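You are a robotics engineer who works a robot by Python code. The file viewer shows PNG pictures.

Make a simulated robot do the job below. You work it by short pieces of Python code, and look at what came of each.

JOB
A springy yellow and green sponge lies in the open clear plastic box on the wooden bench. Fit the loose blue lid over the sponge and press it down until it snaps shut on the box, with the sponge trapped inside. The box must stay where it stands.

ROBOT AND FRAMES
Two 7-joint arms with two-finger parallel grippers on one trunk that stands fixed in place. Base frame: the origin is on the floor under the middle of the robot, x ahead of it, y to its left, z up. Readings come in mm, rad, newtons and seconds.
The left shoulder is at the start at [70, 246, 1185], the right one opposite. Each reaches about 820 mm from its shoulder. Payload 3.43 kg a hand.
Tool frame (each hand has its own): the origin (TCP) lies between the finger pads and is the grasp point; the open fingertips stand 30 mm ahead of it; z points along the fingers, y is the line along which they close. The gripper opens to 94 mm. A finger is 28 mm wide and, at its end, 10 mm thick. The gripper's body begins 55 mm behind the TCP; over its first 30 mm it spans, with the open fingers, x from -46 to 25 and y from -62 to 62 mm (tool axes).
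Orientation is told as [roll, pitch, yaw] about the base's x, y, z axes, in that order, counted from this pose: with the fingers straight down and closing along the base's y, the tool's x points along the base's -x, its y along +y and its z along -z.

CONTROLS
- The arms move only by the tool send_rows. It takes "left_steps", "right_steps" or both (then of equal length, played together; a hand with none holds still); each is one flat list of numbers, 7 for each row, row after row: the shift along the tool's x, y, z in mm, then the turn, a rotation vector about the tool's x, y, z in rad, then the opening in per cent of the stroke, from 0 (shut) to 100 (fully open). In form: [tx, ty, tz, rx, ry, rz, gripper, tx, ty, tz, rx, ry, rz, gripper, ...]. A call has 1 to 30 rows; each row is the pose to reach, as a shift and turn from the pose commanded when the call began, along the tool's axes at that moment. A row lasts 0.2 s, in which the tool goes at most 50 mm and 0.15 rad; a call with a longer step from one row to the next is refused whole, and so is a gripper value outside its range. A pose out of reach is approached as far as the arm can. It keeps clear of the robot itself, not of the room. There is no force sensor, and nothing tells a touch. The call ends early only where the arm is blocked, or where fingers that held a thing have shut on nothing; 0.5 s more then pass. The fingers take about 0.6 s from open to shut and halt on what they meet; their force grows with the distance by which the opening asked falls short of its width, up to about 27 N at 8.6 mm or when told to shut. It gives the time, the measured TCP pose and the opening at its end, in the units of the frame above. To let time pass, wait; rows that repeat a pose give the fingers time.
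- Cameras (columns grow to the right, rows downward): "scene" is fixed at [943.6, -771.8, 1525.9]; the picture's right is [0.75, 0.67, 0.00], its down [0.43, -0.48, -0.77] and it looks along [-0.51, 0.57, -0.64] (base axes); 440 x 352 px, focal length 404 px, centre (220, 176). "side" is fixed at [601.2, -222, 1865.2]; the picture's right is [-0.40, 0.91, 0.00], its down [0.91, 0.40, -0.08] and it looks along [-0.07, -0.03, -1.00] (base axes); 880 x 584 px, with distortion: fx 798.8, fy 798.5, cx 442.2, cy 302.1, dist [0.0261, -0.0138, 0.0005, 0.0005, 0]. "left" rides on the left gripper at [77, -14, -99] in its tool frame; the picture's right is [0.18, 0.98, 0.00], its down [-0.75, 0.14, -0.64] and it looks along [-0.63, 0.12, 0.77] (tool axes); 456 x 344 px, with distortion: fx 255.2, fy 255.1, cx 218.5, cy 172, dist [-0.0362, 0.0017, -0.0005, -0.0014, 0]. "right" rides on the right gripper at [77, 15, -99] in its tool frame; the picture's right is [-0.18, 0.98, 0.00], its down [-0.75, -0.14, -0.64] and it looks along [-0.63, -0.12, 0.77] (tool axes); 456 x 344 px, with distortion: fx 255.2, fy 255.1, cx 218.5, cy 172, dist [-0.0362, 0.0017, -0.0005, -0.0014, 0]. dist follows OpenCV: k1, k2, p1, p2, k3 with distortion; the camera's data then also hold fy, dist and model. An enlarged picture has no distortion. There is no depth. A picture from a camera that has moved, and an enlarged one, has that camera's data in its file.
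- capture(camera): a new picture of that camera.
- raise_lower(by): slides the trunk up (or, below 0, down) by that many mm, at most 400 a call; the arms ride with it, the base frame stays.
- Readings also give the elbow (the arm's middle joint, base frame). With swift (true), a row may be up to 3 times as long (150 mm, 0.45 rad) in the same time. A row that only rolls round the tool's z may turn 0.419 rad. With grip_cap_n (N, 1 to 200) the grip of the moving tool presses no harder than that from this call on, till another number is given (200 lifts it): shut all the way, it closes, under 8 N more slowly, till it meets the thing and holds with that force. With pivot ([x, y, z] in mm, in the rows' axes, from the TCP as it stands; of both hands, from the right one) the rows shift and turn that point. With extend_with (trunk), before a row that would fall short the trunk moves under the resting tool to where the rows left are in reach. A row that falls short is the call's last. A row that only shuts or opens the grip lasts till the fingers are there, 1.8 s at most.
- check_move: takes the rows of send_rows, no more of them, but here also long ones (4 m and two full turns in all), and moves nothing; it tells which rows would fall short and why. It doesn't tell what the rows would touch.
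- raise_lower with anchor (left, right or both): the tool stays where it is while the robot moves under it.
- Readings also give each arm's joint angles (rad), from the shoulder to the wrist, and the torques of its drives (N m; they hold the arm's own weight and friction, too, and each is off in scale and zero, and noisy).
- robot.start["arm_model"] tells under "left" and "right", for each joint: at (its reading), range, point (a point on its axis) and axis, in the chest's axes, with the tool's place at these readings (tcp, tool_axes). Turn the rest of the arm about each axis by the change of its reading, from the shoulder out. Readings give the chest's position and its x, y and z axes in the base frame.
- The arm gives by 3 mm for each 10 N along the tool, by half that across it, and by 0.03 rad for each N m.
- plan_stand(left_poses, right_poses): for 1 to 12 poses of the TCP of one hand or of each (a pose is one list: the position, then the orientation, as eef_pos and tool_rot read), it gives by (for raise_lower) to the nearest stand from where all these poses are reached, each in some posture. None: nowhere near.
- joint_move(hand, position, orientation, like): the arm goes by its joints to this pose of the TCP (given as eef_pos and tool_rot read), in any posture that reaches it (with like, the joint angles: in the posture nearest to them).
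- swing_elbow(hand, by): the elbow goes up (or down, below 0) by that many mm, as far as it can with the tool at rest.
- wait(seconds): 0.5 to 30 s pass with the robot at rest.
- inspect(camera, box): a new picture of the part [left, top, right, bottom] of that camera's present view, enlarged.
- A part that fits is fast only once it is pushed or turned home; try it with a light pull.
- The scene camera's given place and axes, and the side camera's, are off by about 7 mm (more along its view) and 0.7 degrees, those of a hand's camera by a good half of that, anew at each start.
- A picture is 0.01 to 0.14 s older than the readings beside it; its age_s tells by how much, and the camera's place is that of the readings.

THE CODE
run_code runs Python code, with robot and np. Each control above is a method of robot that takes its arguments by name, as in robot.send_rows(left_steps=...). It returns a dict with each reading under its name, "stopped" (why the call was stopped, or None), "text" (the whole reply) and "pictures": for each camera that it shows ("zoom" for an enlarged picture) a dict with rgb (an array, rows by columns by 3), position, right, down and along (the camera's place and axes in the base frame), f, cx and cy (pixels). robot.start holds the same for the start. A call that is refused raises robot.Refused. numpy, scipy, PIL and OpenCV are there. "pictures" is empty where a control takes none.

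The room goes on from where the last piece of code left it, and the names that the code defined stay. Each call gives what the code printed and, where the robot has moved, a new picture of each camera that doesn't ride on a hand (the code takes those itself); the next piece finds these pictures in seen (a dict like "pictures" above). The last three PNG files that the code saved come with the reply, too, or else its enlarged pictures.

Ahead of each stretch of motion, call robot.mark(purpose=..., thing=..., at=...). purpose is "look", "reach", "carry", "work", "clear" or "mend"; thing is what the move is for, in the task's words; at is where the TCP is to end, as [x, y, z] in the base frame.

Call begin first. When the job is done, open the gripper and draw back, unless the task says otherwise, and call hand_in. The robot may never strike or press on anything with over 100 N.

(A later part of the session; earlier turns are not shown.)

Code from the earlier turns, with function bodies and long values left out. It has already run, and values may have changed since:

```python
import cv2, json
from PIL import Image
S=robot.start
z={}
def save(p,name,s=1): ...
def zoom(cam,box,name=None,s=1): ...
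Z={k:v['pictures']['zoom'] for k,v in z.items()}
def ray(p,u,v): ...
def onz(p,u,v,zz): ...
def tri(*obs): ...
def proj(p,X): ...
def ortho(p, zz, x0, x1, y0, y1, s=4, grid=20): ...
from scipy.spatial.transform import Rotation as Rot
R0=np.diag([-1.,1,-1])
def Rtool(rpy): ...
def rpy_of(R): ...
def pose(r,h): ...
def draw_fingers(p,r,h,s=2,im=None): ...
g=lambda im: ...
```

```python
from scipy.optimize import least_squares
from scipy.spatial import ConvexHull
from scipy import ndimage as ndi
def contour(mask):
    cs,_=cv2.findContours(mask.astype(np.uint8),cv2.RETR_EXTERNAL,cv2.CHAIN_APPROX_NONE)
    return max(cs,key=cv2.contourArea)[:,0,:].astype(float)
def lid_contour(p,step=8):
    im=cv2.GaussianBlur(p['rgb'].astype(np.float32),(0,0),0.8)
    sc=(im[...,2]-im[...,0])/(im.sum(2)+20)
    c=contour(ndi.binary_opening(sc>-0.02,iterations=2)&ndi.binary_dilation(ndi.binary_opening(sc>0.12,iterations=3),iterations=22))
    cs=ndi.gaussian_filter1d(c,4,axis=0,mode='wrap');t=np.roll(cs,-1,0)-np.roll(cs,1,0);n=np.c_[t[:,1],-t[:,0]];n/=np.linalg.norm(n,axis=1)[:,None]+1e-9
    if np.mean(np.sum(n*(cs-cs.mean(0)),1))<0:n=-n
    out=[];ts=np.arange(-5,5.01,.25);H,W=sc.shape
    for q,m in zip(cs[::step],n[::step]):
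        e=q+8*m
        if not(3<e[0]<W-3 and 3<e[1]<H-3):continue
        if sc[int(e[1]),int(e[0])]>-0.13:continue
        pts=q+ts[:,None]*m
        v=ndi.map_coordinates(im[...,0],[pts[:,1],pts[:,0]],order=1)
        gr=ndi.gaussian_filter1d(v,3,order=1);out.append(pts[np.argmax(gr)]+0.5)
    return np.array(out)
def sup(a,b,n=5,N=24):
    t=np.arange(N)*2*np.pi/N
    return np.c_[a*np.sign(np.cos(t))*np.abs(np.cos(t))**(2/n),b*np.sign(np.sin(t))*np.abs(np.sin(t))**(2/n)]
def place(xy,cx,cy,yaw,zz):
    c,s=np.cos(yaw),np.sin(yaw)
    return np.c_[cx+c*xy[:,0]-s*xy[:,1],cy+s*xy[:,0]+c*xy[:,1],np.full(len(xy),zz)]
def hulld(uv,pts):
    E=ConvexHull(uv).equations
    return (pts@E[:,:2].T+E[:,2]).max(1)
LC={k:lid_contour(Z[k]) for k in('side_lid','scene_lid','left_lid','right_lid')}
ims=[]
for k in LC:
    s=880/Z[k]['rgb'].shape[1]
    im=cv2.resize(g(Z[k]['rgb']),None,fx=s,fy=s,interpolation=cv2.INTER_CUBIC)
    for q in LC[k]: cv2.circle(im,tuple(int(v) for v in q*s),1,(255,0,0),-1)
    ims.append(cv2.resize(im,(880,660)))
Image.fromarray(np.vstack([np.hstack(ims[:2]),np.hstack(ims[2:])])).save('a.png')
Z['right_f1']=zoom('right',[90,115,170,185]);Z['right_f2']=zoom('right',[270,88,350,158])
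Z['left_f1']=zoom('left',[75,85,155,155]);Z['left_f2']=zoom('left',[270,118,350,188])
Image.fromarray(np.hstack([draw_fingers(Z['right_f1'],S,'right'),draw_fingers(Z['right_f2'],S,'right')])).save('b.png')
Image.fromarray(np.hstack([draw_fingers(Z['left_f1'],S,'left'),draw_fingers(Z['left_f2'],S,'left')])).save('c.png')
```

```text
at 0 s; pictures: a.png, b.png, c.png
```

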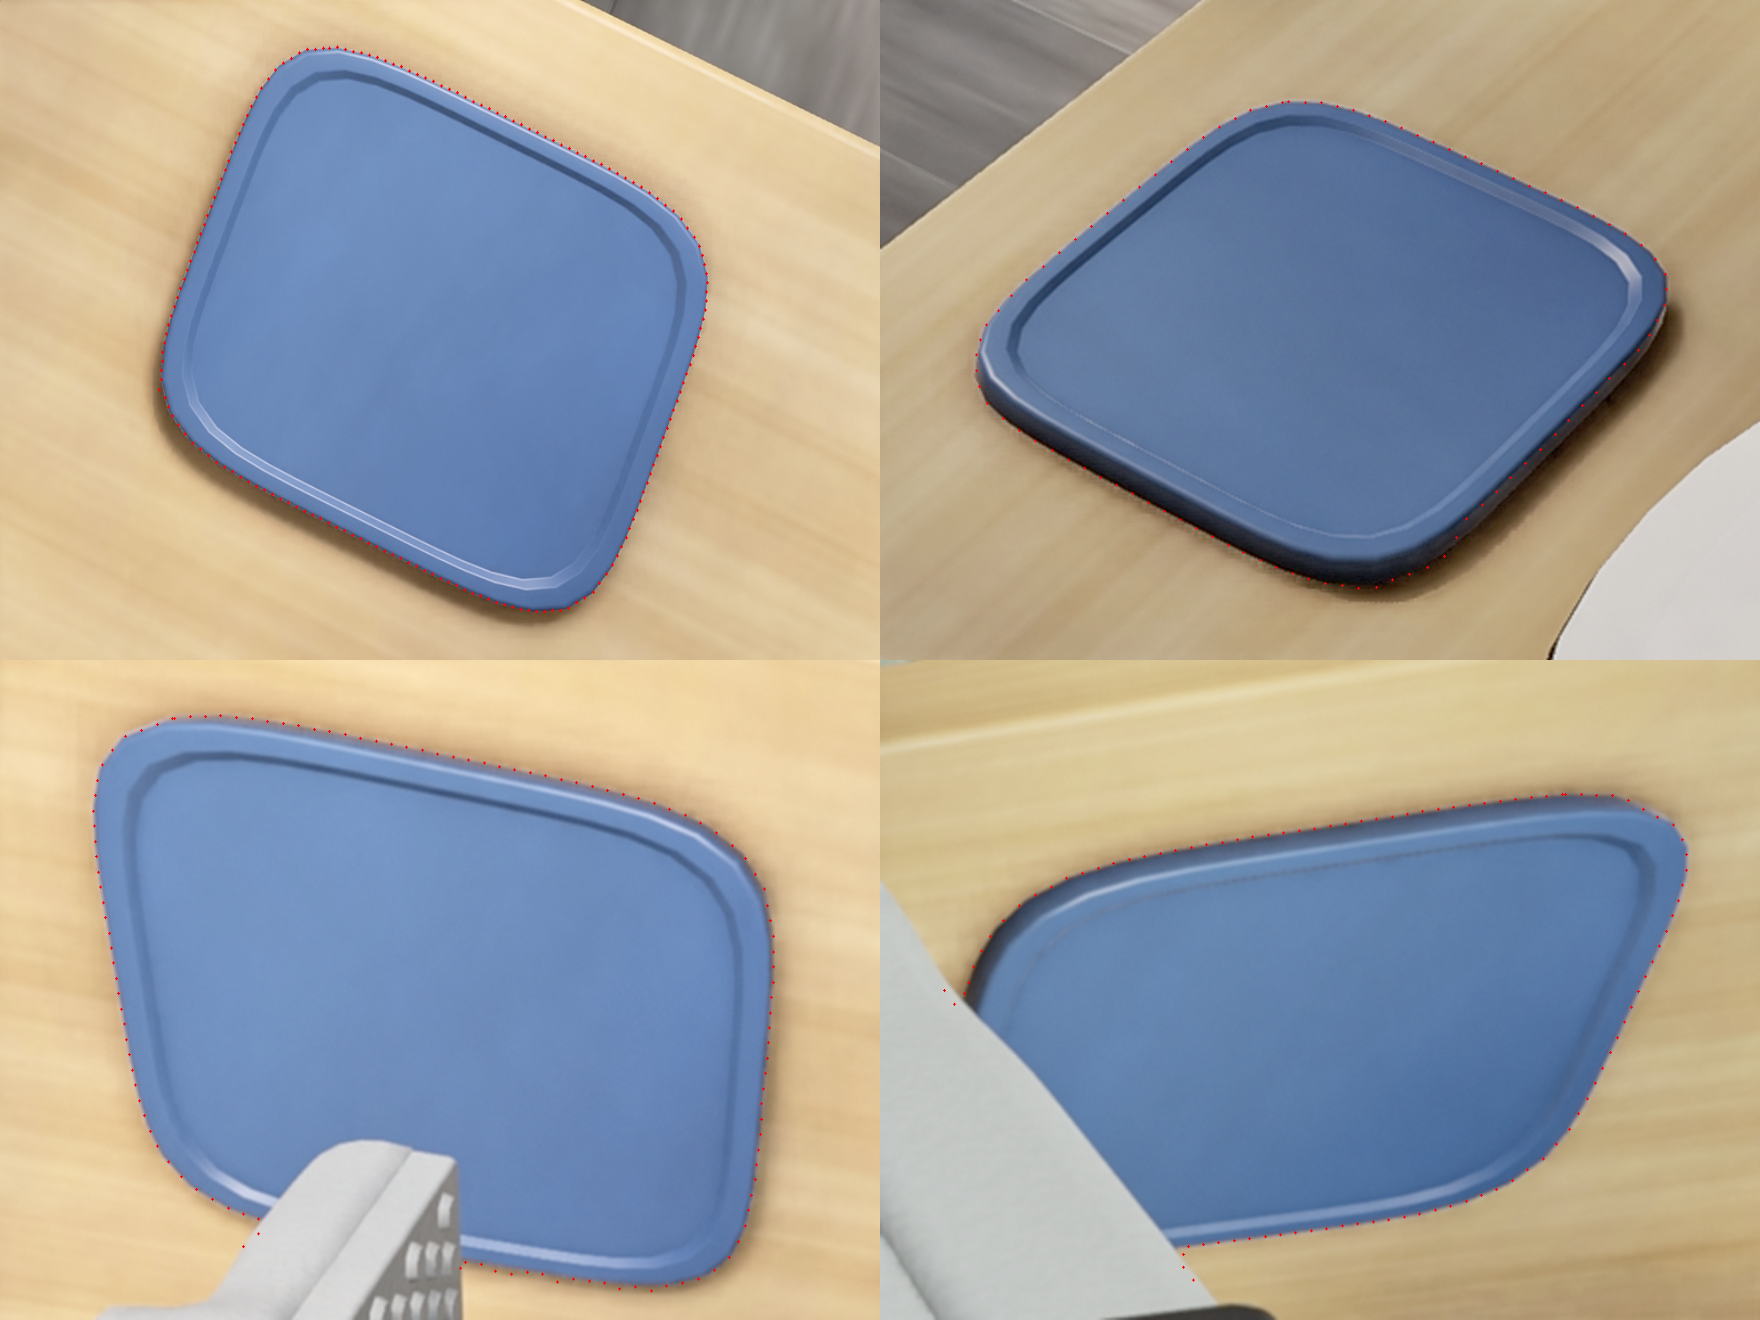

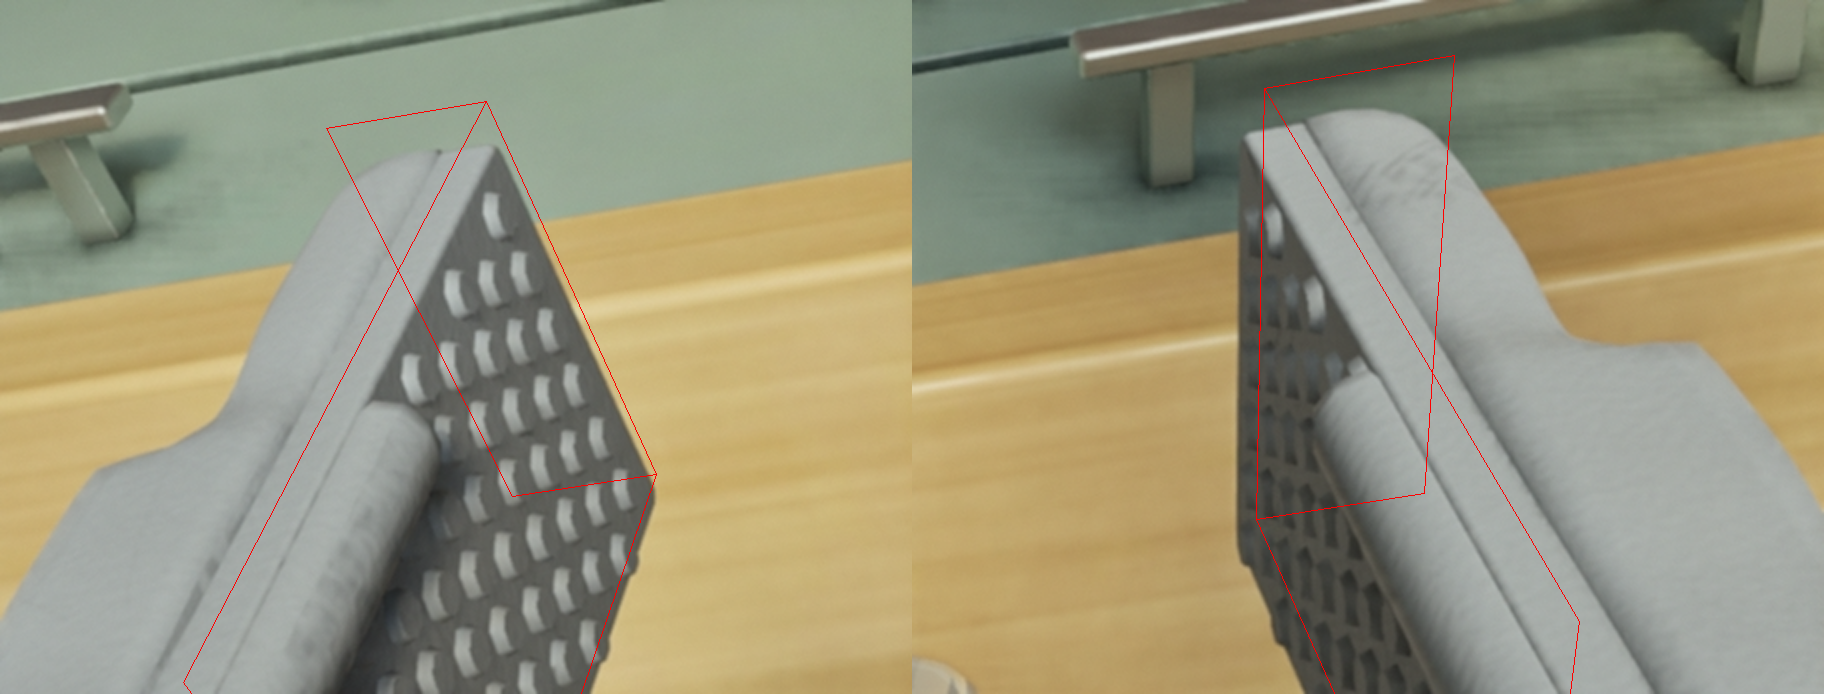

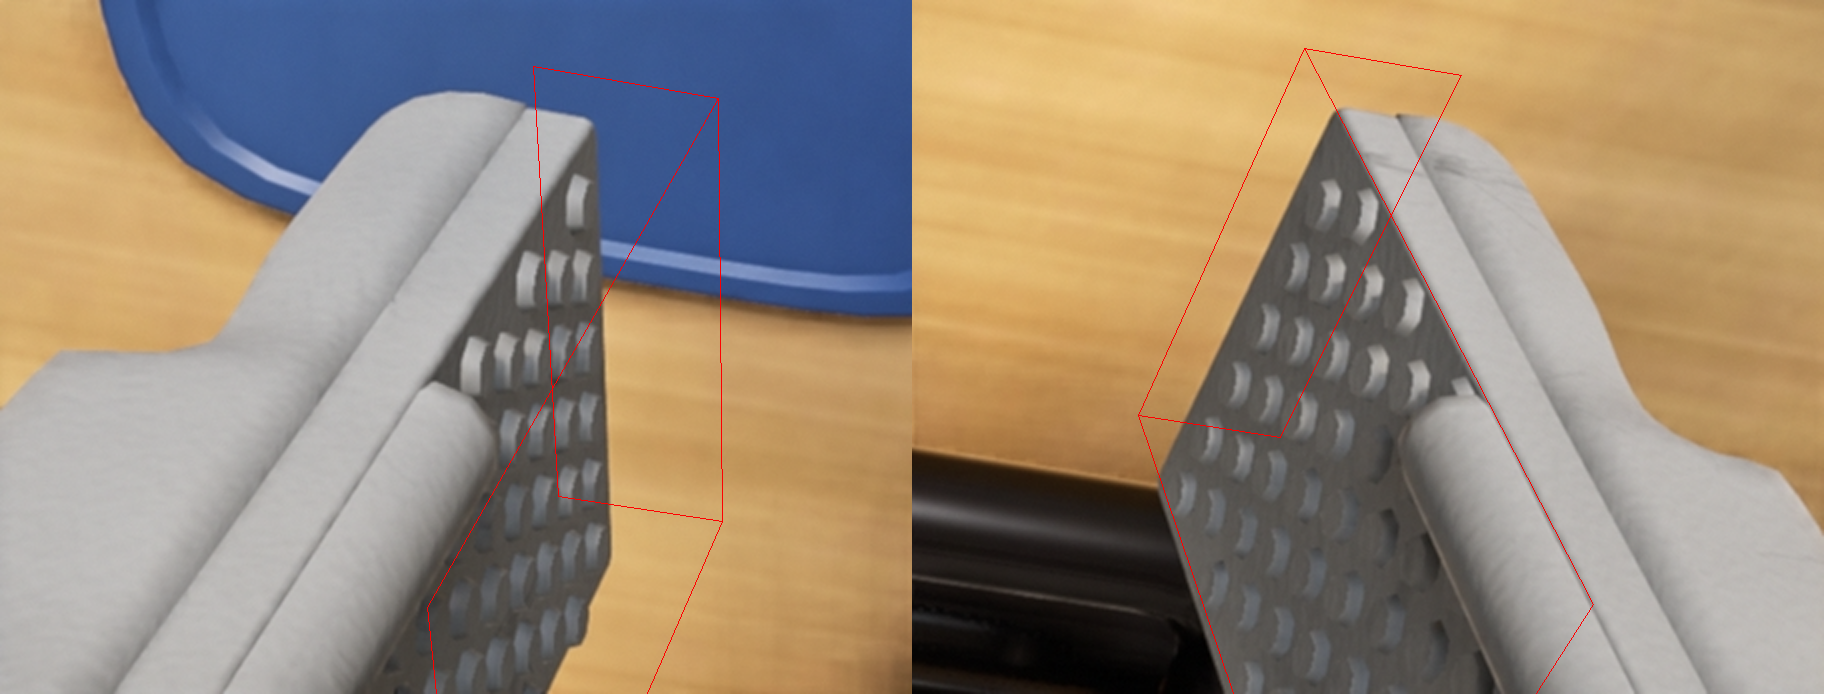

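```python
def green_contour(p,step=8):
    im=cv2.GaussianBlur(p['rgb'].astype(np.float32),(0,0),0.8)
    sc=(im[...,1]-im[...,0])/(im.sum(2)+10)
    m=ndi.binary_opening((sc>0.0)|(im.sum(2)<35),iterations=2)
    lab,n=ndi.label(m);core=sc>0.2
    k=np.argmax(np.bincount(lab[core],minlength=n+1)[1:])+1
    return contour(lab==k)[::step]+0.5
def rrect(a,b,r,N=6):
    o=[]
    for i,(sx,sy) in enumerate([(1,1),(-1,1),(-1,-1),(1,-1)]):
        t=np.linspace(0,np.pi/2,N)+i*np.pi/2
        o.append(np.c_[sx*(a-r)+r*np.cos(t),sy*(b-r)+r*np.sin(t)])
    return np.vstack(o)
def corr(p,c):
    B=np.c_[p['right'],p['down'],p['along']]
    U,_,Vt=np.linalg.svd(B);B=U@Vt
    B2=B@Rot.from_rotvec(np.array(c[3:6])/1000).as_matrix()
    q=dict(p);q['position']=p['position']+B@np.array(c[:3]);q['right'],q['down'],q['along']=B2.T
    return q
PAR={'scene':(np.zeros(6),[5,5,8,9,9,9]),'side':(np.zeros(6),[5,5,8,9,9,9]),'left':(np.zeros(6),[3,3,5,6,6,6]),'right':(np.zeros(6),[3,3,5,6,6,6]),
 'fing':([13.5,0.7,30],[.5,.5,.5]),'zb':([877],[30]),'lid':([64,80,9],[5,5,3]),'lid0':([656,-123,0],[30,30,.2]),
 'sp':([667,-446,0,33,49,8,915,6],[30,30,.2,5,5,3,30,3]),'rim':([669,-447,0,60.7,76.5,935],[30,30,.2,5,5,30]),'edge':([552,0],[20,0.02])}
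OBS=[]
def add_f(cam,p,r,h,sx,sy,u,v,sig=0.4): OBS.append(('f',cam,p,(pose(r,h),r[h+'_gripper_width'],sx,sy,np.array([u,v]),sig)))
add_f('right',Z['right_f1'],S,'right',1,-1,497/2,146/2);add_f('right',Z['right_f1'],S,'right',-1,-1,657/2,497/2)
add_f('right',Z['right_f2'],S,'right',1,1,331/2,133/2);add_f('right',Z['right_f2'],S,'right',-1,1,326/2,556/2)
add_f('left',Z['left_f1'],S,'left',1,-1,594/2,120/2);add_f('left',Z['left_f1'],S,'left',-1,-1,611/2,563/2)
add_f('left',Z['left_f2'],S,'left',1,1,427/2,107/2);add_f('left',Z['left_f2'],S,'left',-1,1,245/2,484/2)
add_f('scene',Z['scene_rf'],S,'right',-1,-1,518/2,632/2,1)
add_f('scene',Z['scene_lf'],S,'left',1,1,458/2,441/2,1.3);add_f('scene',Z['scene_lf'],S,'left',-1,1,572/2,473/2,1.3);add_f('scene',Z['scene_lf'],S,'left',-1,-1,337/2,610/2,1.3)
add_f('side',Z['side_rf'],S,'right',-1,1,408,478,1)
add_f('side',Z['side_lf'],S,'left',-1,-1,1118-880,362,1.5)
for k in LC: OBS.append(('lid',k.split('_')[0],Z[k],('lid0',LC[k])))
for k in('side_box','scene_box','right_box'): OBS.append(('sp',k.split('_')[0],Z[k],green_contour(Z[k])))
RIM={'side_box':np.array([(305,50),(333,48),(374,57),(500,107),(636,168),(672,193),(692,217),(699,242),(696,273),(650,387),(606,484),(580,515),(553,530),(520,533),(477,522),(350,469),(226,416),(184,391),(160,362),(153,332),(160,294),(205,188),(257,87),(280,62)],float),
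 'scene_box':np.array([(230,17),(213,21),(196,31),(140,80),(86,137),(72,156),(66,174),(248,19),(272,30),(330,66),(354,84),(368,100),(372,116)],float),
 'right_box':np.array([(103,350),(104,382),(133,490),(165,580),(186,611),(218,628),(268,634),(480,614),(705,580),(752,561),(779,535),(788,495),(785,350),(773,275),(757,236),(727,210),(675,199),(430,225),(200,262),(135,290),(110,318)],float)/2}
for k in RIM: OBS.append(('rim',k.split('_')[0],Z[k],RIM[k]))
def lidmodel(V,key):
    a,b,h=V['lid'];zb=V['zb'][0]
    return np.vstack([place(sup(a,b),*V[key],zb),place(sup(a,b),*V[key],zb+h-1),place(sup(a-1,b-1),*V[key],zb+h)])
def unpack(x):
    V={};i=0
    for k,(m,s) in PAR.items(): V[k]=np.array(m)+x[i:i+len(m)]*np.array(s);i+=len(m)
    return V
def resid(x,verbose=False):
    V=unpack(x);out=[x]
    for typ,cam,p,d in OBS:
        q=corr(p,V[cam]+(V[p['nz']] if 'nz' in p else 0))
        if typ=='f':
            (P,R),w,sx,sy,uv,sig=d;f=V['fing']
            X=P+R@[sx*f[0],sy*(w/2+f[1]),f[2]]
            e=(proj(q,X)[0]-uv)*((X-q['position'])@q['along'])/q['f'];out.append(e/sig)
        else:
            if typ=='lid': M=lidmodel(V,d[0]);pts=d[1]
            elif typ=='sp':
                s=V['sp'];M=np.vstack([place(rrect(*s[3:6]),*s[:3],s[6]),place(rrect(*s[3:6]),*s[:3],s[6]-abs(s[7]))]);pts=d
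            elif typ=='rim':
                s=V['rim'];M=place(sup(s[3],s[4]),*s[:3],s[5]);pts=d
            e=hulld(proj(q,M),pts)*((M.mean(0)-q['position'])@q['along'])/q['f']
            er=0.5*np.sign(e)*np.sqrt(np.log1p((e/0.5)**2))
            out.append(er/0.3*np.sqrt(10/len(e)))
        if verbose: print(typ,cam,np.round(e,1) if typ=='f' else (round(np.median(e),2),round(np.median(abs(e)),2)))
    return np.concatenate(out)
def solve(verbose=True,V0=None):
    n=sum(len(m) for m,s in PAR.values())
    x0=np.zeros(n) if V0 is None else np.concatenate([(V0.get(k,np.array(m))-np.array(m))/np.array(s) for k,(m,s) in PAR.items()])
    r=least_squares(resid,x0)
    V=unpack(r.x);sd=np.sqrt(np.diag(np.linalg.inv(r.jac.T@r.jac)));i=0
    if verbose: resid(r.x,True)
    for k,(m,s) in PAR.items():
        print(k,np.round(V[k],3).tolist(),'+-',sd[i:i+len(m)]*np.array(s));i+=len(m)
    return V
V=solve()
```

```text
f right [-0.1 -0. ]
f right [-0.   0.3]
f right [0.1 0.3]
f right [ 0.2 -0.6]
f left [ 0.1 -0. ]
f left [-0.   0.1]
f left [-0.1 -0.2]
f left [-0.1 -0.1]
f scene [1. 1.]
f scene [-0.1 -0.6]
f scene [ 0.  -0.5]
f scene [ 0.2 -0.1]
f side [-0.4 -0.7]
f side [-0.2  0.5]
lid side (np.float64(0.08), np.float64(0.16))
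lid scene (np.float64(-0.03), np.float64(0.19))
lid left (np.float64(0.01), np.float64(0.24))
lid right (np.float64(-0.07), np.float64(0.18))
sp side (np.float64(0.0), np.float64(0.07))
sp scene (np.float64(-0.17), np.float64(0.18))
sp right (np.float64(0.2), np.float64(0.21))
rim side (np.float64(-0.04), np.float64(0.17))
rim scene (np.float64(-0.01), np.float64(0.18))
rim right (np.float64(0.25), np.float64(0.5))
scene [5.433, -4.196, 11.316, 8.116, -5.565, 3.677] +- [2.21 2.17 1.96 2.82 2.62 1.81]
side [-1.648, -0.186, 6.827, 6.191, 2.508, 7.502] +- [2.55 2.87 1.51 3.3  2.94 2.  ]
left [1.669, -4.569, 10.981, -0.108, 5.524, -5.209] +- [0.57 0.56 0.9  2.82 3.35 2.6 ]
right [0.209, 0.074, -3.979, 10.225, 0.585, 1.285] +- [0.35 0.55 0.88 2.26 1.61 1.8 ]
fing [13.747, 0.636, 29.859] +- [0.16 0.25 0.49]
zb [896.632] +- [1.22]
lid [62.407, 78.008, 8.448] +- [0.19 0.21 0.45]
lid0 [649.011, -128.499, 0.002] +- [0.82 0.75 0.  ]
sp [659.362, -444.174, 0.002, 32.192, 47.039, 7.647, 931.976, 5.255] +- [0.92 0.57 0.   0.14 0.17 0.56 1.18 0.48]
rim [659.35, -443.982, 0.01, 59.208, 74.36, 953.259] +- [0.91 0.57 0.   0.19 0.23 1.11]
edge [552.0, 0.0] +- [20.    0.02]
at 0 s; pictures: none, as the robot has not moved
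```

```python
from scipy.spatial.transform import Slerp, RotationSpline
from scipy.interpolate import PchipInterpolator
CMD={'P':np.array(S['right_eef_pos'],float),'R':Rtool(S['right_tool_rot']),'g':100.}
def Rpitch(deg,roll=0,yaw=0):
    # deg: tilt of fingers from straight down toward +x ; roll about tool z ; yaw about base z
    return Rot.from_euler('z',yaw,degrees=True).as_matrix()@Rot.from_euler('y',-deg,degrees=True).as_matrix()@R0@Rot.from_euler('z',roll,degrees=True).as_matrix()
def rows_of(poses):
    out=[]
    for P,R,gr in poses:
        out+=list(CMD['R'].T@(np.array(P)-CMD['P']))+list(Rot.from_matrix(CMD['R'].T@R).as_rotvec())+[float(np.clip(gr,0,100))]
    return [float(v) for v in out]
def path(wps,v=40,w=0.12,ease=True,nmin=1):
    W=[(CMD['P'],CMD['R'],CMD['g'])]+[(np.array(P,float),R,gr) for P,R,gr in wps]
    d=[max(np.linalg.norm(b[0]-a[0])/v,Rot.from_matrix(a[1].T@b[1]).magnitude()/w,1e-3) for a,b in zip(W,W[1:])]
    T=np.r_[0,np.cumsum(d)]
    fp=PchipInterpolator(T,np.array([a[0] for a in W]));fr=Slerp(T,Rot.from_matrix([a[1] for a in W]));
    n=max(int(np.ceil(T[-1]+(2 if ease else 0))),nmin)
    sp=np.ones(n)
    if ease and n>=4: sp[[0,-1]]=0.35;sp[[1,-2]]=0.75
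    ts=np.minimum(np.cumsum(sp)/sp.sum()*T[-1],T[-1])
    return [(fp(t),fr(t).as_matrix(),np.interp(t,T,[a[2] for a in W])) for t in ts]
LAST=S
def go(poses,**kw):
    global LAST
    for i in range(0,len(poses),30):
        ch=poses[i:i+30]
        r=robot.send_rows(right_steps=rows_of(ch),**kw);LAST=r
        CMD['P'],CMD['R'],CMD['g']=np.array(ch[-1][0],float),ch[-1][1],ch[-1][2]
        if r['stopped']: print('STOPPED',r['text']);break
    P,R=pose(r,'right')
    print('t',r['time'],'P',P,'err',P-CMD['P'],'rot err mrad',1000*Rot.from_matrix(R@CMD['R'].T).as_rotvec(),'w',r['right_gripper_width'])
    print(' q',r['right_joint angles'],'tau',r['right_joint torques'],'elbow',r['right_elbow'],'chest',r['chest position'])
    return r
def C(p,cam): return corr(p,V[cam])
ps=C(S['pictures']['side'],'side')
print('edge',onz(ps,0,128,897),onz(ps,400,300,897),onz(ps,630,401,897))
print('grill handle',tri((ps,553,561),(C(S['pictures']['scene'],'scene'),379,165),(C(S['pictures']['left'],'left'),179,161)))
print('cooker knob',tri((ps,292,475),(C(S['pictures']['scene'],'scene'),319,275)))
for roll in(90,-90):
    print(roll,Rpitch(90,roll).T)
    wp=[([640,-170,1020],Rpitch(25),65),([718,-128,935],Rpitch(30),65),([640,-128,935],Rpitch(30),65),([620,-128,990],Rpitch(40,roll/6),50),([480,-128,960],Rpitch(80,roll),40),([470,-128,901],Rpitch(90,roll),40),([500,-128,901],Rpitch(90,roll),40),([500,-128,990],Rpitch(90,roll),0),([580,-444,975],Rpitch(80,roll),0),([550,-444,985],Rpitch(80,roll),0),([650,-444,1000],Rpitch(15,0),0)]
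    print(robot.check_move(right_steps=rows_of(wp))['text'])
```

```text
edge [ 546.96 -833.22  897.  ] [ 546.27 -301.08  897.  ] [548.01  -0.6  897.  ]
grill handle (array([737.07, -30.53, 989.79]), [5.2, 3.0, 4.1])
cooker knob (array([ 777.53, -328.9 ,  948.84]), [0.1, 0.1])
90 [[-0.  1. -0.]
 [ 0.  0.  1.]
 [ 1.  0. -0.]]
right hand would fall short: row 5, 6, 7, 8, 9, 10, 11 (row 5: joint 5, 7 at its end (1 is at the shoulder); short by 43.0 mm and 0.454 rad; another posture of the arm reaches the last pose; with extend_with the robot looks for a place from which the rows are in reach)
-90 [[-0. -1. -0.]
 [-0.  0. -1.]
 [ 1.  0. -0.]]
right hand would fall short: row 11 (row 11: joint 5, 7 at its end (1 is at the shoulder); short by 91.0 mm and 1.676 rad; another posture of the arm reaches the last pose; with extend_with the robot looks for a place from which the rows are in reach)
at 0 s; pictures: scene, side
```

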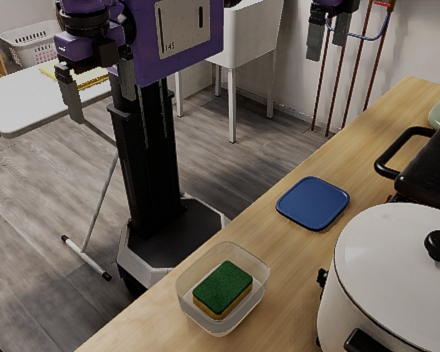

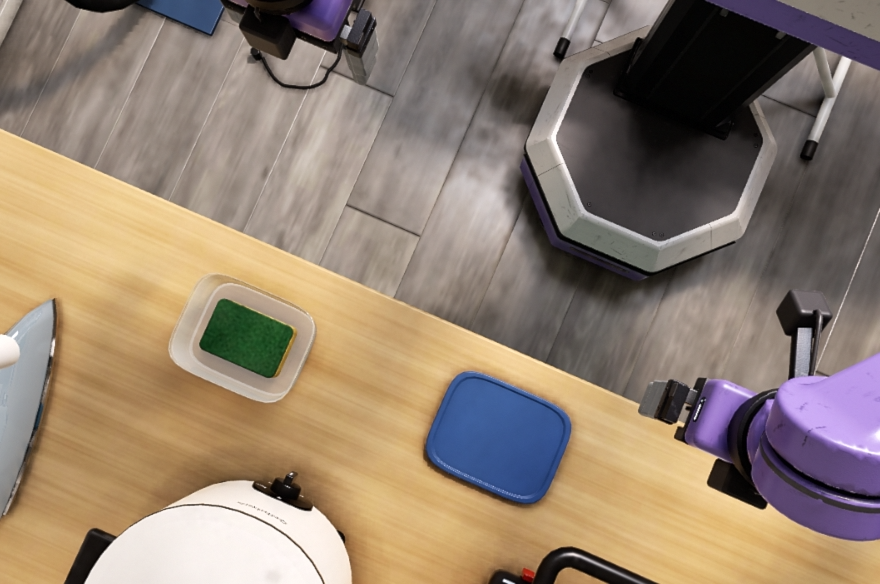

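```python
roll=-90
base=[([640,-170,1020],Rpitch(25),65),([718,-128,935],Rpitch(30),65),([640,-128,935],Rpitch(30),65),([620,-128,990],Rpitch(40,roll/6),50),([480,-128,960],Rpitch(80,roll),40),([470,-128,901],Rpitch(90,roll),40),([500,-128,901],Rpitch(90,roll),40),([500,-128,990],Rpitch(90,roll),0),([580,-444,975],Rpitch(80,roll),0),([550,-444,985],Rpitch(80,roll),0)]
for name,end in {'a':[([600,-444,1030],Rpitch(45,-90),0),([650,-444,1000],Rpitch(15,-90),0)],
 'b':[([600,-444,1030],Rpitch(45,-90),0),([659,-444,990],Rpitch(0,-90),0)],
 'c':[([600,-444,1030],Rpitch(45,-90),0),([655,-444,975],Rpitch(8,-90),0)],
 'd':[([600,-444,1030],Rpitch(35,-80),0),([650,-444,1000],Rpitch(15,0),0)],
 'e':[([600,-444,1030],Rpitch(35,-120),0),([650,-444,1000],Rpitch(15,-180),0)]}.items():
    r=robot.check_move(right_steps=rows_of(base+end));print(name,r['text'])
print(r.keys())
AM=S['arm_model']['right']
def fk(q,chest=np.array(S['chest position'])):
    R=np.eye(3);t=np.zeros(3);pts=[];ax=[]
    for i in range(7):
        p=np.array(AM['point'][i]);a=np.array(AM['axis'][i]);a=a/np.linalg.norm(a)
        pts.append(R@p+t+chest);ax.append(R@a)
        Ri=Rot.from_rotvec(a*(q[i]-AM['at'][i])).as_matrix()
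        t=t+R@(p-Ri@p);R=R@Ri
    P=R@np.array(AM['tcp'])+t+chest;Rt=R@np.array(AM['tool_axes']).T
    pts=np.array(pts);ax=np.array(ax)
    J=np.vstack([np.cross(ax,P-pts).T/1000,ax.T])
    return P,Rt,J,pts
q=np.array(S['right_joint angles'])
for i,(P,R,_) in enumerate(path(base+[([600,-444,1030],Rpitch(45,-90),0),([650,-444,1000],Rpitch(15,-90),0)],v=20,w=.06)):
    for it in range(20):
        p,r_,J,pts=fk(q);e=np.r_[(P-p)/1000,Rot.from_matrix(R@r_.T).as_rotvec()]
        q=q+J.T@np.linalg.solve(J@J.T+1e-4*np.eye(6),e)
    if i%6==0:print(P,q,pts[3])
```

```text
a right hand would fall short: row 11, 12 (row 11: joint 5, 7 at its end (1 is at the shoulder); short by 57.0 mm and 0.576 rad; another posture of the arm reaches the last pose; with extend_with the robot looks for a place from which the rows are in reach)
b right hand would fall short: row 11, 12 (row 11: joint 5, 7 at its end (1 is at the shoulder); short by 57.0 mm and 0.576 rad; another posture of the arm reaches the last pose; with extend_with the robot looks for a place from which the rows are in reach)
c right hand would fall short: row 11, 12 (row 11: joint 5, 7 at its end (1 is at the shoulder); short by 57.0 mm and 0.576 rad; another posture of the arm reaches the last pose; with extend_with the robot looks for a place from which the rows are in reach)
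d right hand would fall short: row 11, 12 (row 11: joint 5, 7 at its end (1 is at the shoulder); short by 60.0 mm and 0.768 rad; another posture of the arm reaches the last pose; with extend_with the robot looks for a place from which the rows are in reach)
e right hand would fall short: row 11, 12 (row 11: joint 5, 7 at its end (1 is at the shoulder); short by 59.0 mm and 0.942 rad; another posture of the arm reaches the last pose; with extend_with the robot looks for a place from which the rows are in reach)
dict_keys(['stopped', 'text', 'right hand would fall short', 'pictures'])
[ 392.23 -434.56 1201.41] [ 2.87 -0.26 -0.79  1.84  0.84 -1.54 -0.41] [ 167.02 -192.25 1454.54]
[ 460.87 -340.44 1163.77] [ 2.83 -0.4  -0.57  1.9   1.   -1.34 -0.34] [ 175.93 -146.74 1437.8 ]
[ 533.84 -258.77 1110.96] [ 2.71 -0.5  -0.41  1.82  1.12 -1.1  -0.31] [ 203.99 -116.73 1409.31]
[ 607.89 -193.33 1048.64] [ 2.47 -0.56 -0.35  1.63  1.19 -0.85 -0.29] [ 246.56  -99.79 1364.98]
[ 693.93 -139.76  962.81] [ 2.05 -0.56 -0.47  1.2   1.14 -0.68 -0.14] [ 305.75 -102.31 1277.86]
[ 648.54 -128.    935.  ] [ 2.17 -0.62 -0.31  1.46  1.25 -0.45 -0.39] [ 285.4   -84.97 1297.08]
[ 619.51 -128.    990.  ] [ 2.46 -0.34  0.09  1.75  1.29  0.04 -1.23] [ 264.99 -146.41 1377.25]
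[ 587.48 -128.    988.74] [ 2.49 -0.25  0.25  1.94  0.74  0.5  -1.26] [ 262.24 -166.25 1388.89]
[ 549.14 -128.    984.24] [ 2.53 -0.43  0.27  2.11  0.48  0.8  -1.26] [ 242.65 -118.65 1382.27]
[ 511.36 -128.    975.32] [ 2.54 -0.69  0.28  2.23  0.36  1.09 -1.32] [ 216.26  -54.1  1348.61]
[ 481.03 -128.    960.77] [ 2.47 -1.01  0.24  2.28  0.34  1.34 -1.41] [ 184.34    3.17 1284.23]
[ 500.   -128.    917.84] [ 1.91 -1.15 -0.23  2.04  0.48  1.52 -1.47] [ 196.61   16.15 1199.03]
[ 506.16 -152.33  988.85] [ 2.34 -1.23 -0.03  2.25  0.4   1.33 -1.22] [ 161.49   26.69 1232.64]
[ 544.44 -303.56  981.67] [ 1.8  -0.79 -0.7   2.17 -0.18  1.66 -1.16] [ 286.92  -53.6  1212.88]
[ 577.93 -435.84  975.39] [ 1.64 -0.39 -0.97  1.9  -0.51  1.74 -1.09] [ 347.01 -156.76 1186.76]
[ 556.48 -444.   1001.59] [ 1.72 -0.44 -1.07  2.01 -0.75  1.68 -0.93] [ 341.35 -144.37 1212.86]
[ 592.2  -444.   1028.68] [ 1.84 -0.46 -1.19  1.83 -1.22  1.39 -0.47] [ 334.87 -142.55 1247.55]
[ 625.68 -444.   1021.75] [ 1.8  -0.36 -1.28  1.47 -1.72  1.38 -0.02] [ 345.63 -170.71 1240.61]
at 0 s; pictures: scene, side
```

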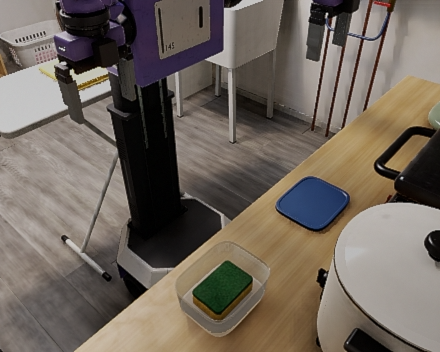

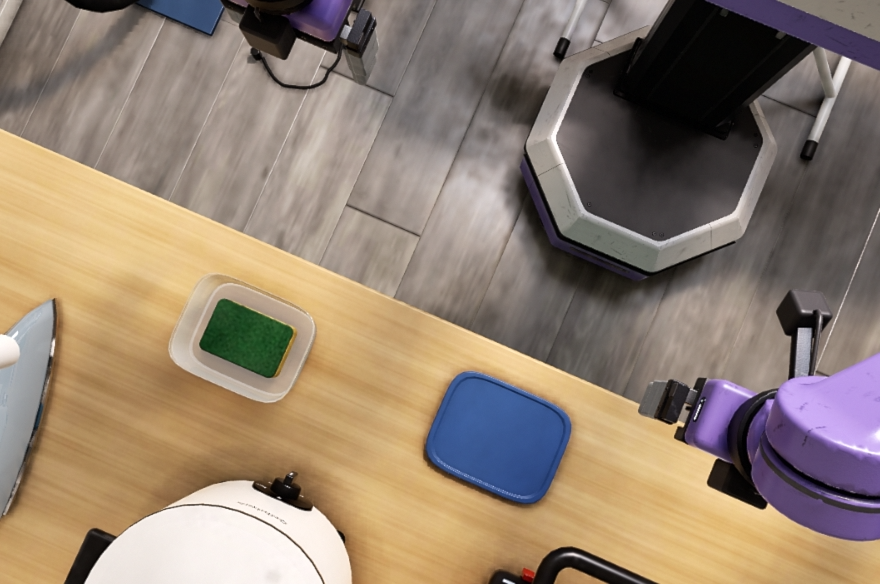

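```python
robot.mark(purpose='reach',thing='blue lid',at=[718,-128,934])
r1=go(path([([640,-165,1025],Rpitch(24),70)]))
p1=robot.capture(camera='right')['pictures']['right'];save(p1,'a.png',2)
P,R=pose(r1,'right');print(R.T@(p1['position']-P),R.T@p1['along'])
print(r1['text'])
```

```text
t 3.1 P [ 639.8 -164.2 1025.5] err [-0.2  0.8  0.5] rot err mrad [-2.74 -0.12  0.78] w 67.3
 q [2.423, -0.243, -0.003, 1.492, 0.365, -0.593, 0.182] tau [18.54, 3.39, -0.46, -5.65, 0.06, 0.6, -0.01] elbow [277.0, -175.0, 1376.3] chest [-0.1, 0.5, 1185.3]
[  76.45   12.82 -100.42] [-0.63 -0.12  0.77]
time: 3.1
left_eef_pos: [556.3, -1.2, 1214.0]
left_tool_rot: [0.0, 0.0, 0.0]
left_gripper_width: 93.8
left_joint angles: [2.37, -0.112, 0.773, 0.899, 0.178, -1.923, 1.281]
left_joint torques: [14.7, 4.86, 2.45, -7.95, 0.23, -0.25, -0.08]
left_elbow: [284.4, 192.5, 1374.4]
right_eef_pos: [639.8, -164.2, 1025.5]
right_tool_rot: [-0.003, -0.419, 0.002]
right_gripper_width: 67.3
right_joint angles: [2.423, -0.243, -0.003, 1.492, 0.365, -0.593, 0.182]
right_joint torques: [18.54, 3.39, -0.46, -5.65, 0.06, 0.6, -0.01]
right_elbow: [277.0, -175.0, 1376.3]
right joints allow a turn about the tool's z of: [0.349, -4.189]
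trunk travel left (down, up): [-765.0, 75.0]
chest position: [-0.1, 0.5, 1185.3]
chest axes: [[1.0, 0.0, 0.0], [0.0, 1.0, 0.0002], [0.0, -0.0002, 1.0]]
at 3 s; pictures: scene, side, a.png
```

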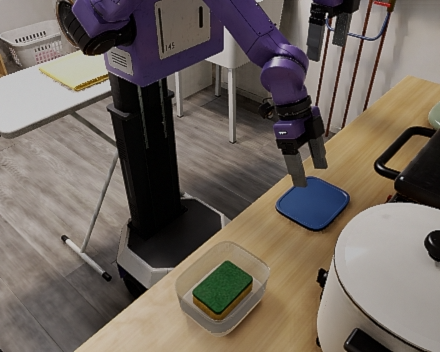

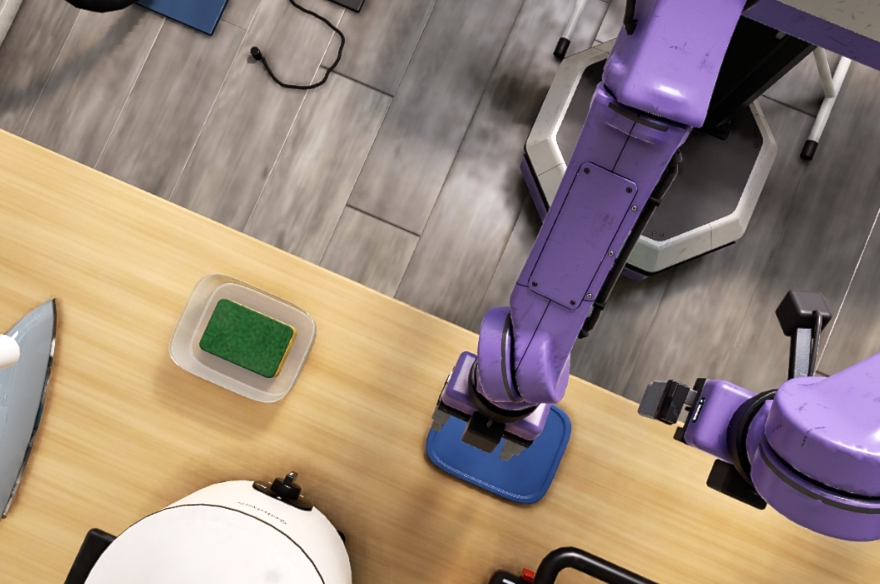

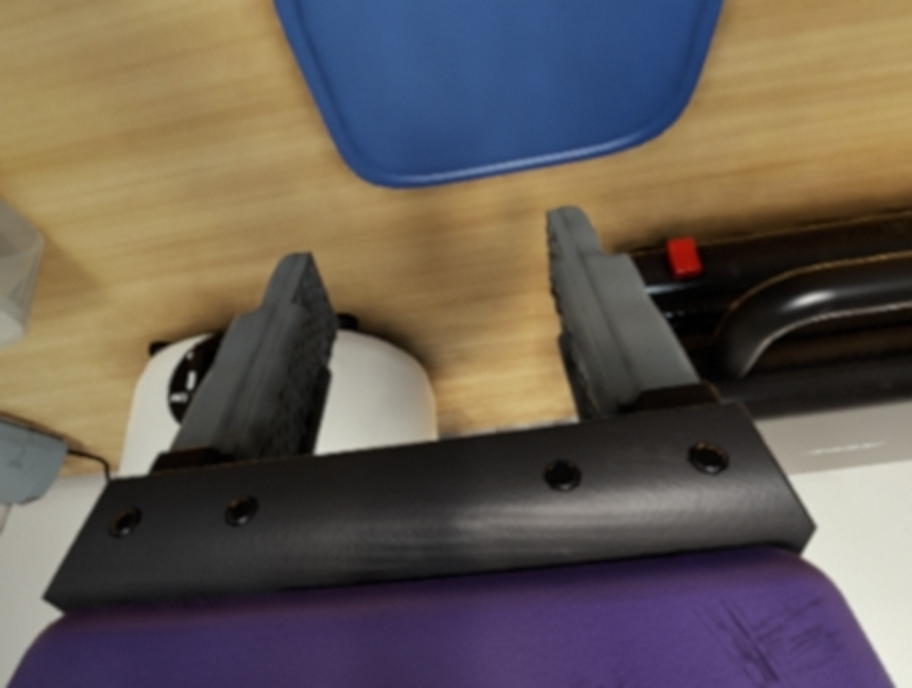

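```python
FULL={k:S['pictures'][k] for k in('scene','side','left')}
def zoom_at(cam,X,half,name=None,s=1):
    p=FULL[cam] if cam in('scene','side') else robot.capture(camera=cam)['pictures'][cam]
    H,W=p['rgb'].shape[:2];u,v=proj(C(p,cam),np.array(X,float))[0];hv=half*H/W
    u=np.clip(u,half,W-half);v=np.clip(v,hv,H-hv)
    return zoom(cam,[int(u-half),int(v-hv),int(u+half),int(v+hv)],name,s)
P,R=pose(r1,'right');tip=P+R[:,2]*25
Z['scene_1']=zoom_at('scene',tip,37);Z['side_1']=zoom_at('side',tip,73);Z['left_1']=zoom_at('left',tip,60)
Z['right_1']=zoom('right',[125,0,375,185])
Image.fromarray(g(draw_fingers(C(Z['scene_1'],'scene'),r1,'right'))).save('a.png')
Image.fromarray(g(draw_fingers(C(Z['side_1'],'side'),r1,'right',1))).save('b.png')
def overlay(p,cam,Ms,s=2,gam=True):
    im=cv2.resize(g(p['rgb']) if gam else p['rgb'],None,fx=s,fy=s,interpolation=cv2.INTER_CUBIC)
    for M in Ms: cv2.polylines(im,[np.round(proj(C(p,cam),M)*s).astype(np.int32)],True,(255,0,0),1)
    return im
M=lidmodel(V,'lid0')
Image.fromarray(np.hstack([overlay(Z['right_1'],'right',[M[24:48]]),g(draw_fingers(C(Z['left_1'],'left'),r1,'right'))])).save('c.png')
print(Z['left_1']['position'],Z['right_1']['position'],p1['position'])
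```

```text
[ 479.1  -16.9 1316.9] [ 529.1 -151.3 1086.1] [ 529.1 -151.3 1086.1]
at 3 s; pictures: a.png, b.png, c.png
```

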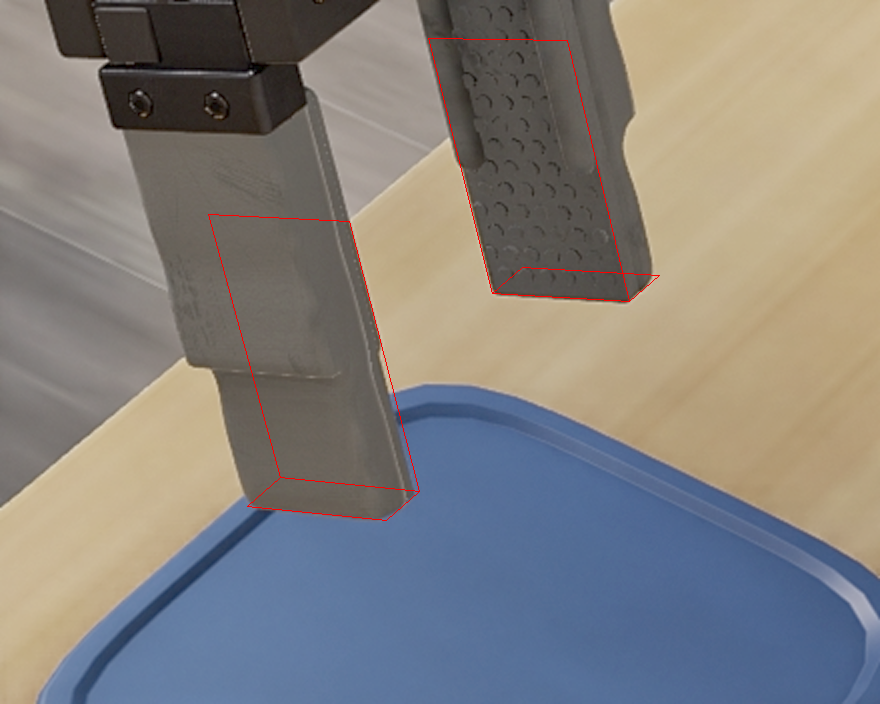

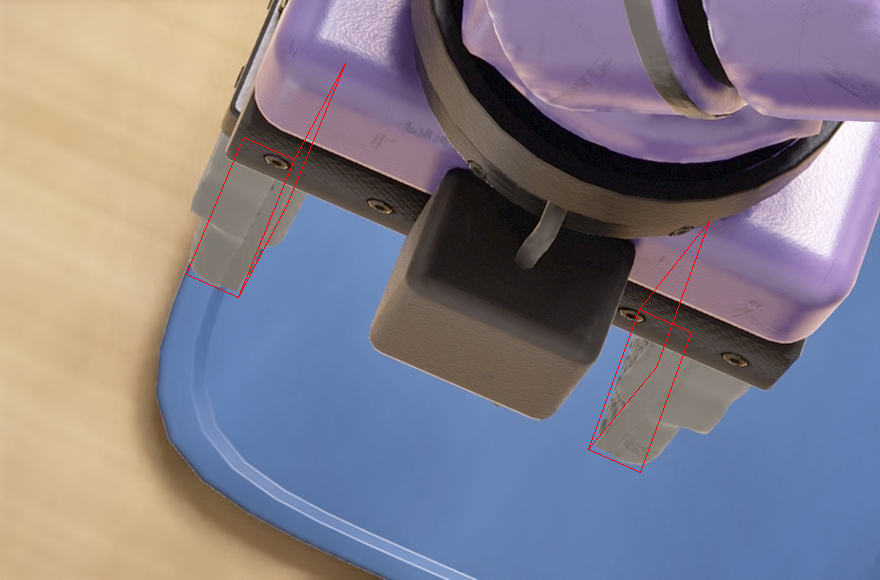

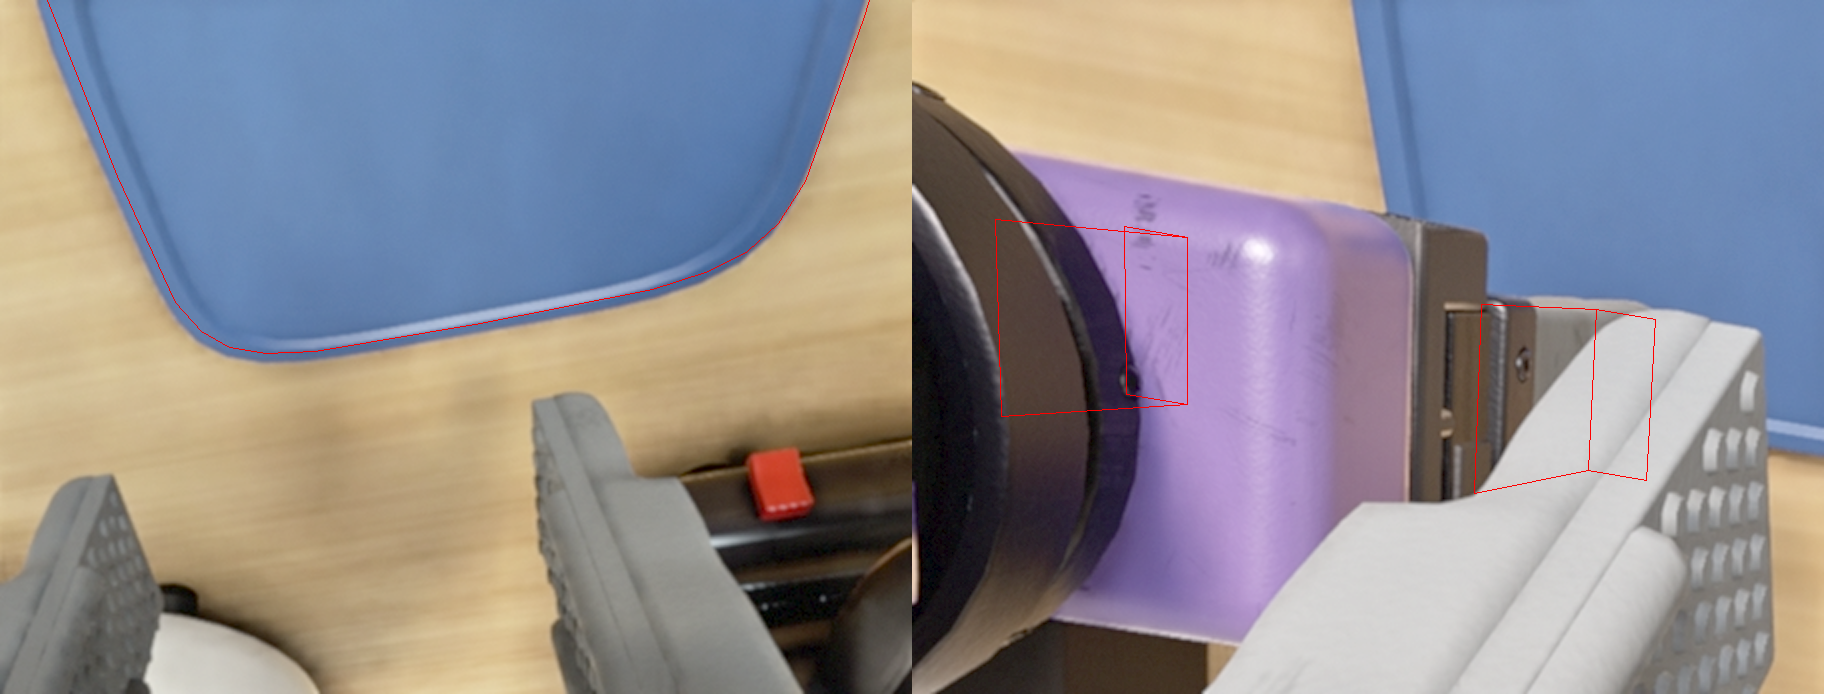

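```python
P0_,R0_=pose(S,'right');p0=S['pictures']['right']
HE={k:R0_.T@(p0[k]-(P0_ if k=='position' else 0)) for k in('position','right','down','along')}
def rehand(p,r):
    P,R=pose(r,'right');q=dict(p)
    for k in HE:q[k]=R@HE[k]+(P if k=='position' else 0)
    return q
add_f('scene',Z['scene_1'],r1,'right',1,1,493/2,294/2,.7);add_f('scene',Z['scene_1'],r1,'right',-1,1,629/2,304/2,.7);add_f('scene',Z['scene_1'],r1,'right',-1,-1,416/2,494/2,.7)
add_f('side',Z['side_1'],r1,'right',-1,-1,238,293,.7);add_f('side',Z['side_1'],r1,'right',-1,1,594,447,.7)
q1=rehand(Z['right_1'],r1);q1['nz']='n1';PAR['n1']=(np.zeros(6),[.8,.8,.8,2,2,2])
c1=lid_contour(q1);c1=c1[c1[:,1]<190]
OBS.append(('lid','right',q1,('lid0',c1)))
V=solve(V0=V)
print(fk(np.array(r1['right_joint angles']))[0],r1['right_eef_pos'],fk(np.array(S['right_joint angles']))[0],S['right_eef_pos'])
```

```text
f right [-0.1  0. ]
f right [0.  0.3]
f right [0.  0.2]
f right [ 0.1 -0.6]
f left [ 0.1 -0.1]
f left [0.  0.1]
f left [-0.1 -0.2]
f left [-0.1 -0. ]
f scene [0.9 1.2]
f scene [-0.1 -0. ]
f scene [0. 0.]
f scene [0.3 0.3]
f side [-0.5 -0.7]
f side [0.1 0.4]
lid side (np.float64(0.1), np.float64(0.16))
lid scene (np.float64(-0.03), np.float64(0.17))
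lid left (np.float64(0.01), np.float64(0.21))
lid right (np.float64(-0.07), np.float64(0.18))
sp side (np.float64(0.01), np.float64(0.07))
sp scene (np.float64(-0.19), np.float64(0.2))
sp right (np.float64(0.21), np.float64(0.22))
rim side (np.float64(-0.05), np.float64(0.18))
rim scene (np.float64(-0.02), np.float64(0.16))
rim right (np.float64(0.3), np.float64(0.52))
f scene [ 0.2 -0.2]
f scene [ 0.  -0.4]
f scene [-0.1  0.1]
f side [-0.1 -0.1]
f side [0.1 0.1]
lid right (np.float64(0.01), np.float64(0.13))
scene [4.623, -4.451, 11.618, 8.393, -4.442, 3.202] +- [1.97 2.01 1.39 2.51 2.4  1.58]
side [-1.669, -0.568, 6.866, 5.534, 2.248, 8.335] +- [2.4  2.66 1.15 3.   2.78 1.7 ]
left [2.011, -4.784, 10.863, -2.16, 3.365, -6.162] +- [0.43 0.53 0.81 2.14 2.32 2.44]
right [0.17, -0.111, -4.183, 8.574, 0.752, 2.523] +- [0.3  0.51 0.75 1.78 1.13 1.48]
fing [13.772, 0.621, 29.757] +- [0.15 0.2  0.47]
zb [897.761] +- [0.79]
lid [62.342, 77.856, 8.699] +- [0.15 0.17 0.42]
lid0 [649.378, -128.878, 0.001] +- [0.46 0.45 0.  ]
sp [659.452, -444.192, 0.001, 32.149, 46.976, 7.643, 933.005, 5.346] +- [0.61 0.4  0.   0.13 0.15 0.56 0.87 0.47]
rim [659.438, -444.019, 0.009, 59.14, 74.284, 954.255] +- [0.61 0.39 0.   0.16 0.18 0.81]
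edge [552.0, 0.0] +- [20.    0.02]
n1 [0.102, -0.524, -0.393, 1.063, 0.162, -0.159] +- [0.54 0.57 0.64 1.77 1.8  1.82]
[ 639.51 -163.56 1026.97] [639.8, -164.2, 1025.5] [ 387.56 -439.88 1204.73] [388.1, -440.8, 1203.2]
at 3 s; pictures: none, as the robot has not moved
```

```python
R24=Rpitch(24)
def tcp_for(X,R,loc): return np.array(X,float)-R@np.array(loc,float)
cor=[14,0,30]
T=tcp_for([720,-129,900.7],R24,cor)
robot.mark(purpose='reach',thing='blue lid',at=T.tolist())
r2=go(path([(tcp_for([712,-130,928],R24,cor),R24,70),(T,R24,70)],v=30))
P,R=pose(r2,'right');tip=P+R[:,2]*25
Z['scene_2']=zoom_at('scene',tip,37)
Image.fromarray(g(draw_fingers(C(Z['scene_2'],'scene'),r2,'right'))).save('a.png')
p2=robot.capture(camera='right')['pictures']['right']
M=lidmodel(V,'lid0')
Image.fromarray(overlay(rehand(p2,r2),'right',[M[24:48]])).save('b.png')
```

```text
t 5.0 P [ 720.9 -129.1  933.7] err [ 0.31 -0.1  -0.1 ] rot err mrad [-2.74 -0.12  0.78] w 67.3
 q [1.916, -0.264, -0.075, 0.88, 0.281, -0.723, 0.374] tau [22.75, 1.74, -0.22, -6.38, -0.02, 0.54, -0.04] elbow [345.1, -171.4, 1253.1] chest [-0.0, 0.7, 1185.2]
at 5 s; pictures: scene, side, a.png, b.png
```

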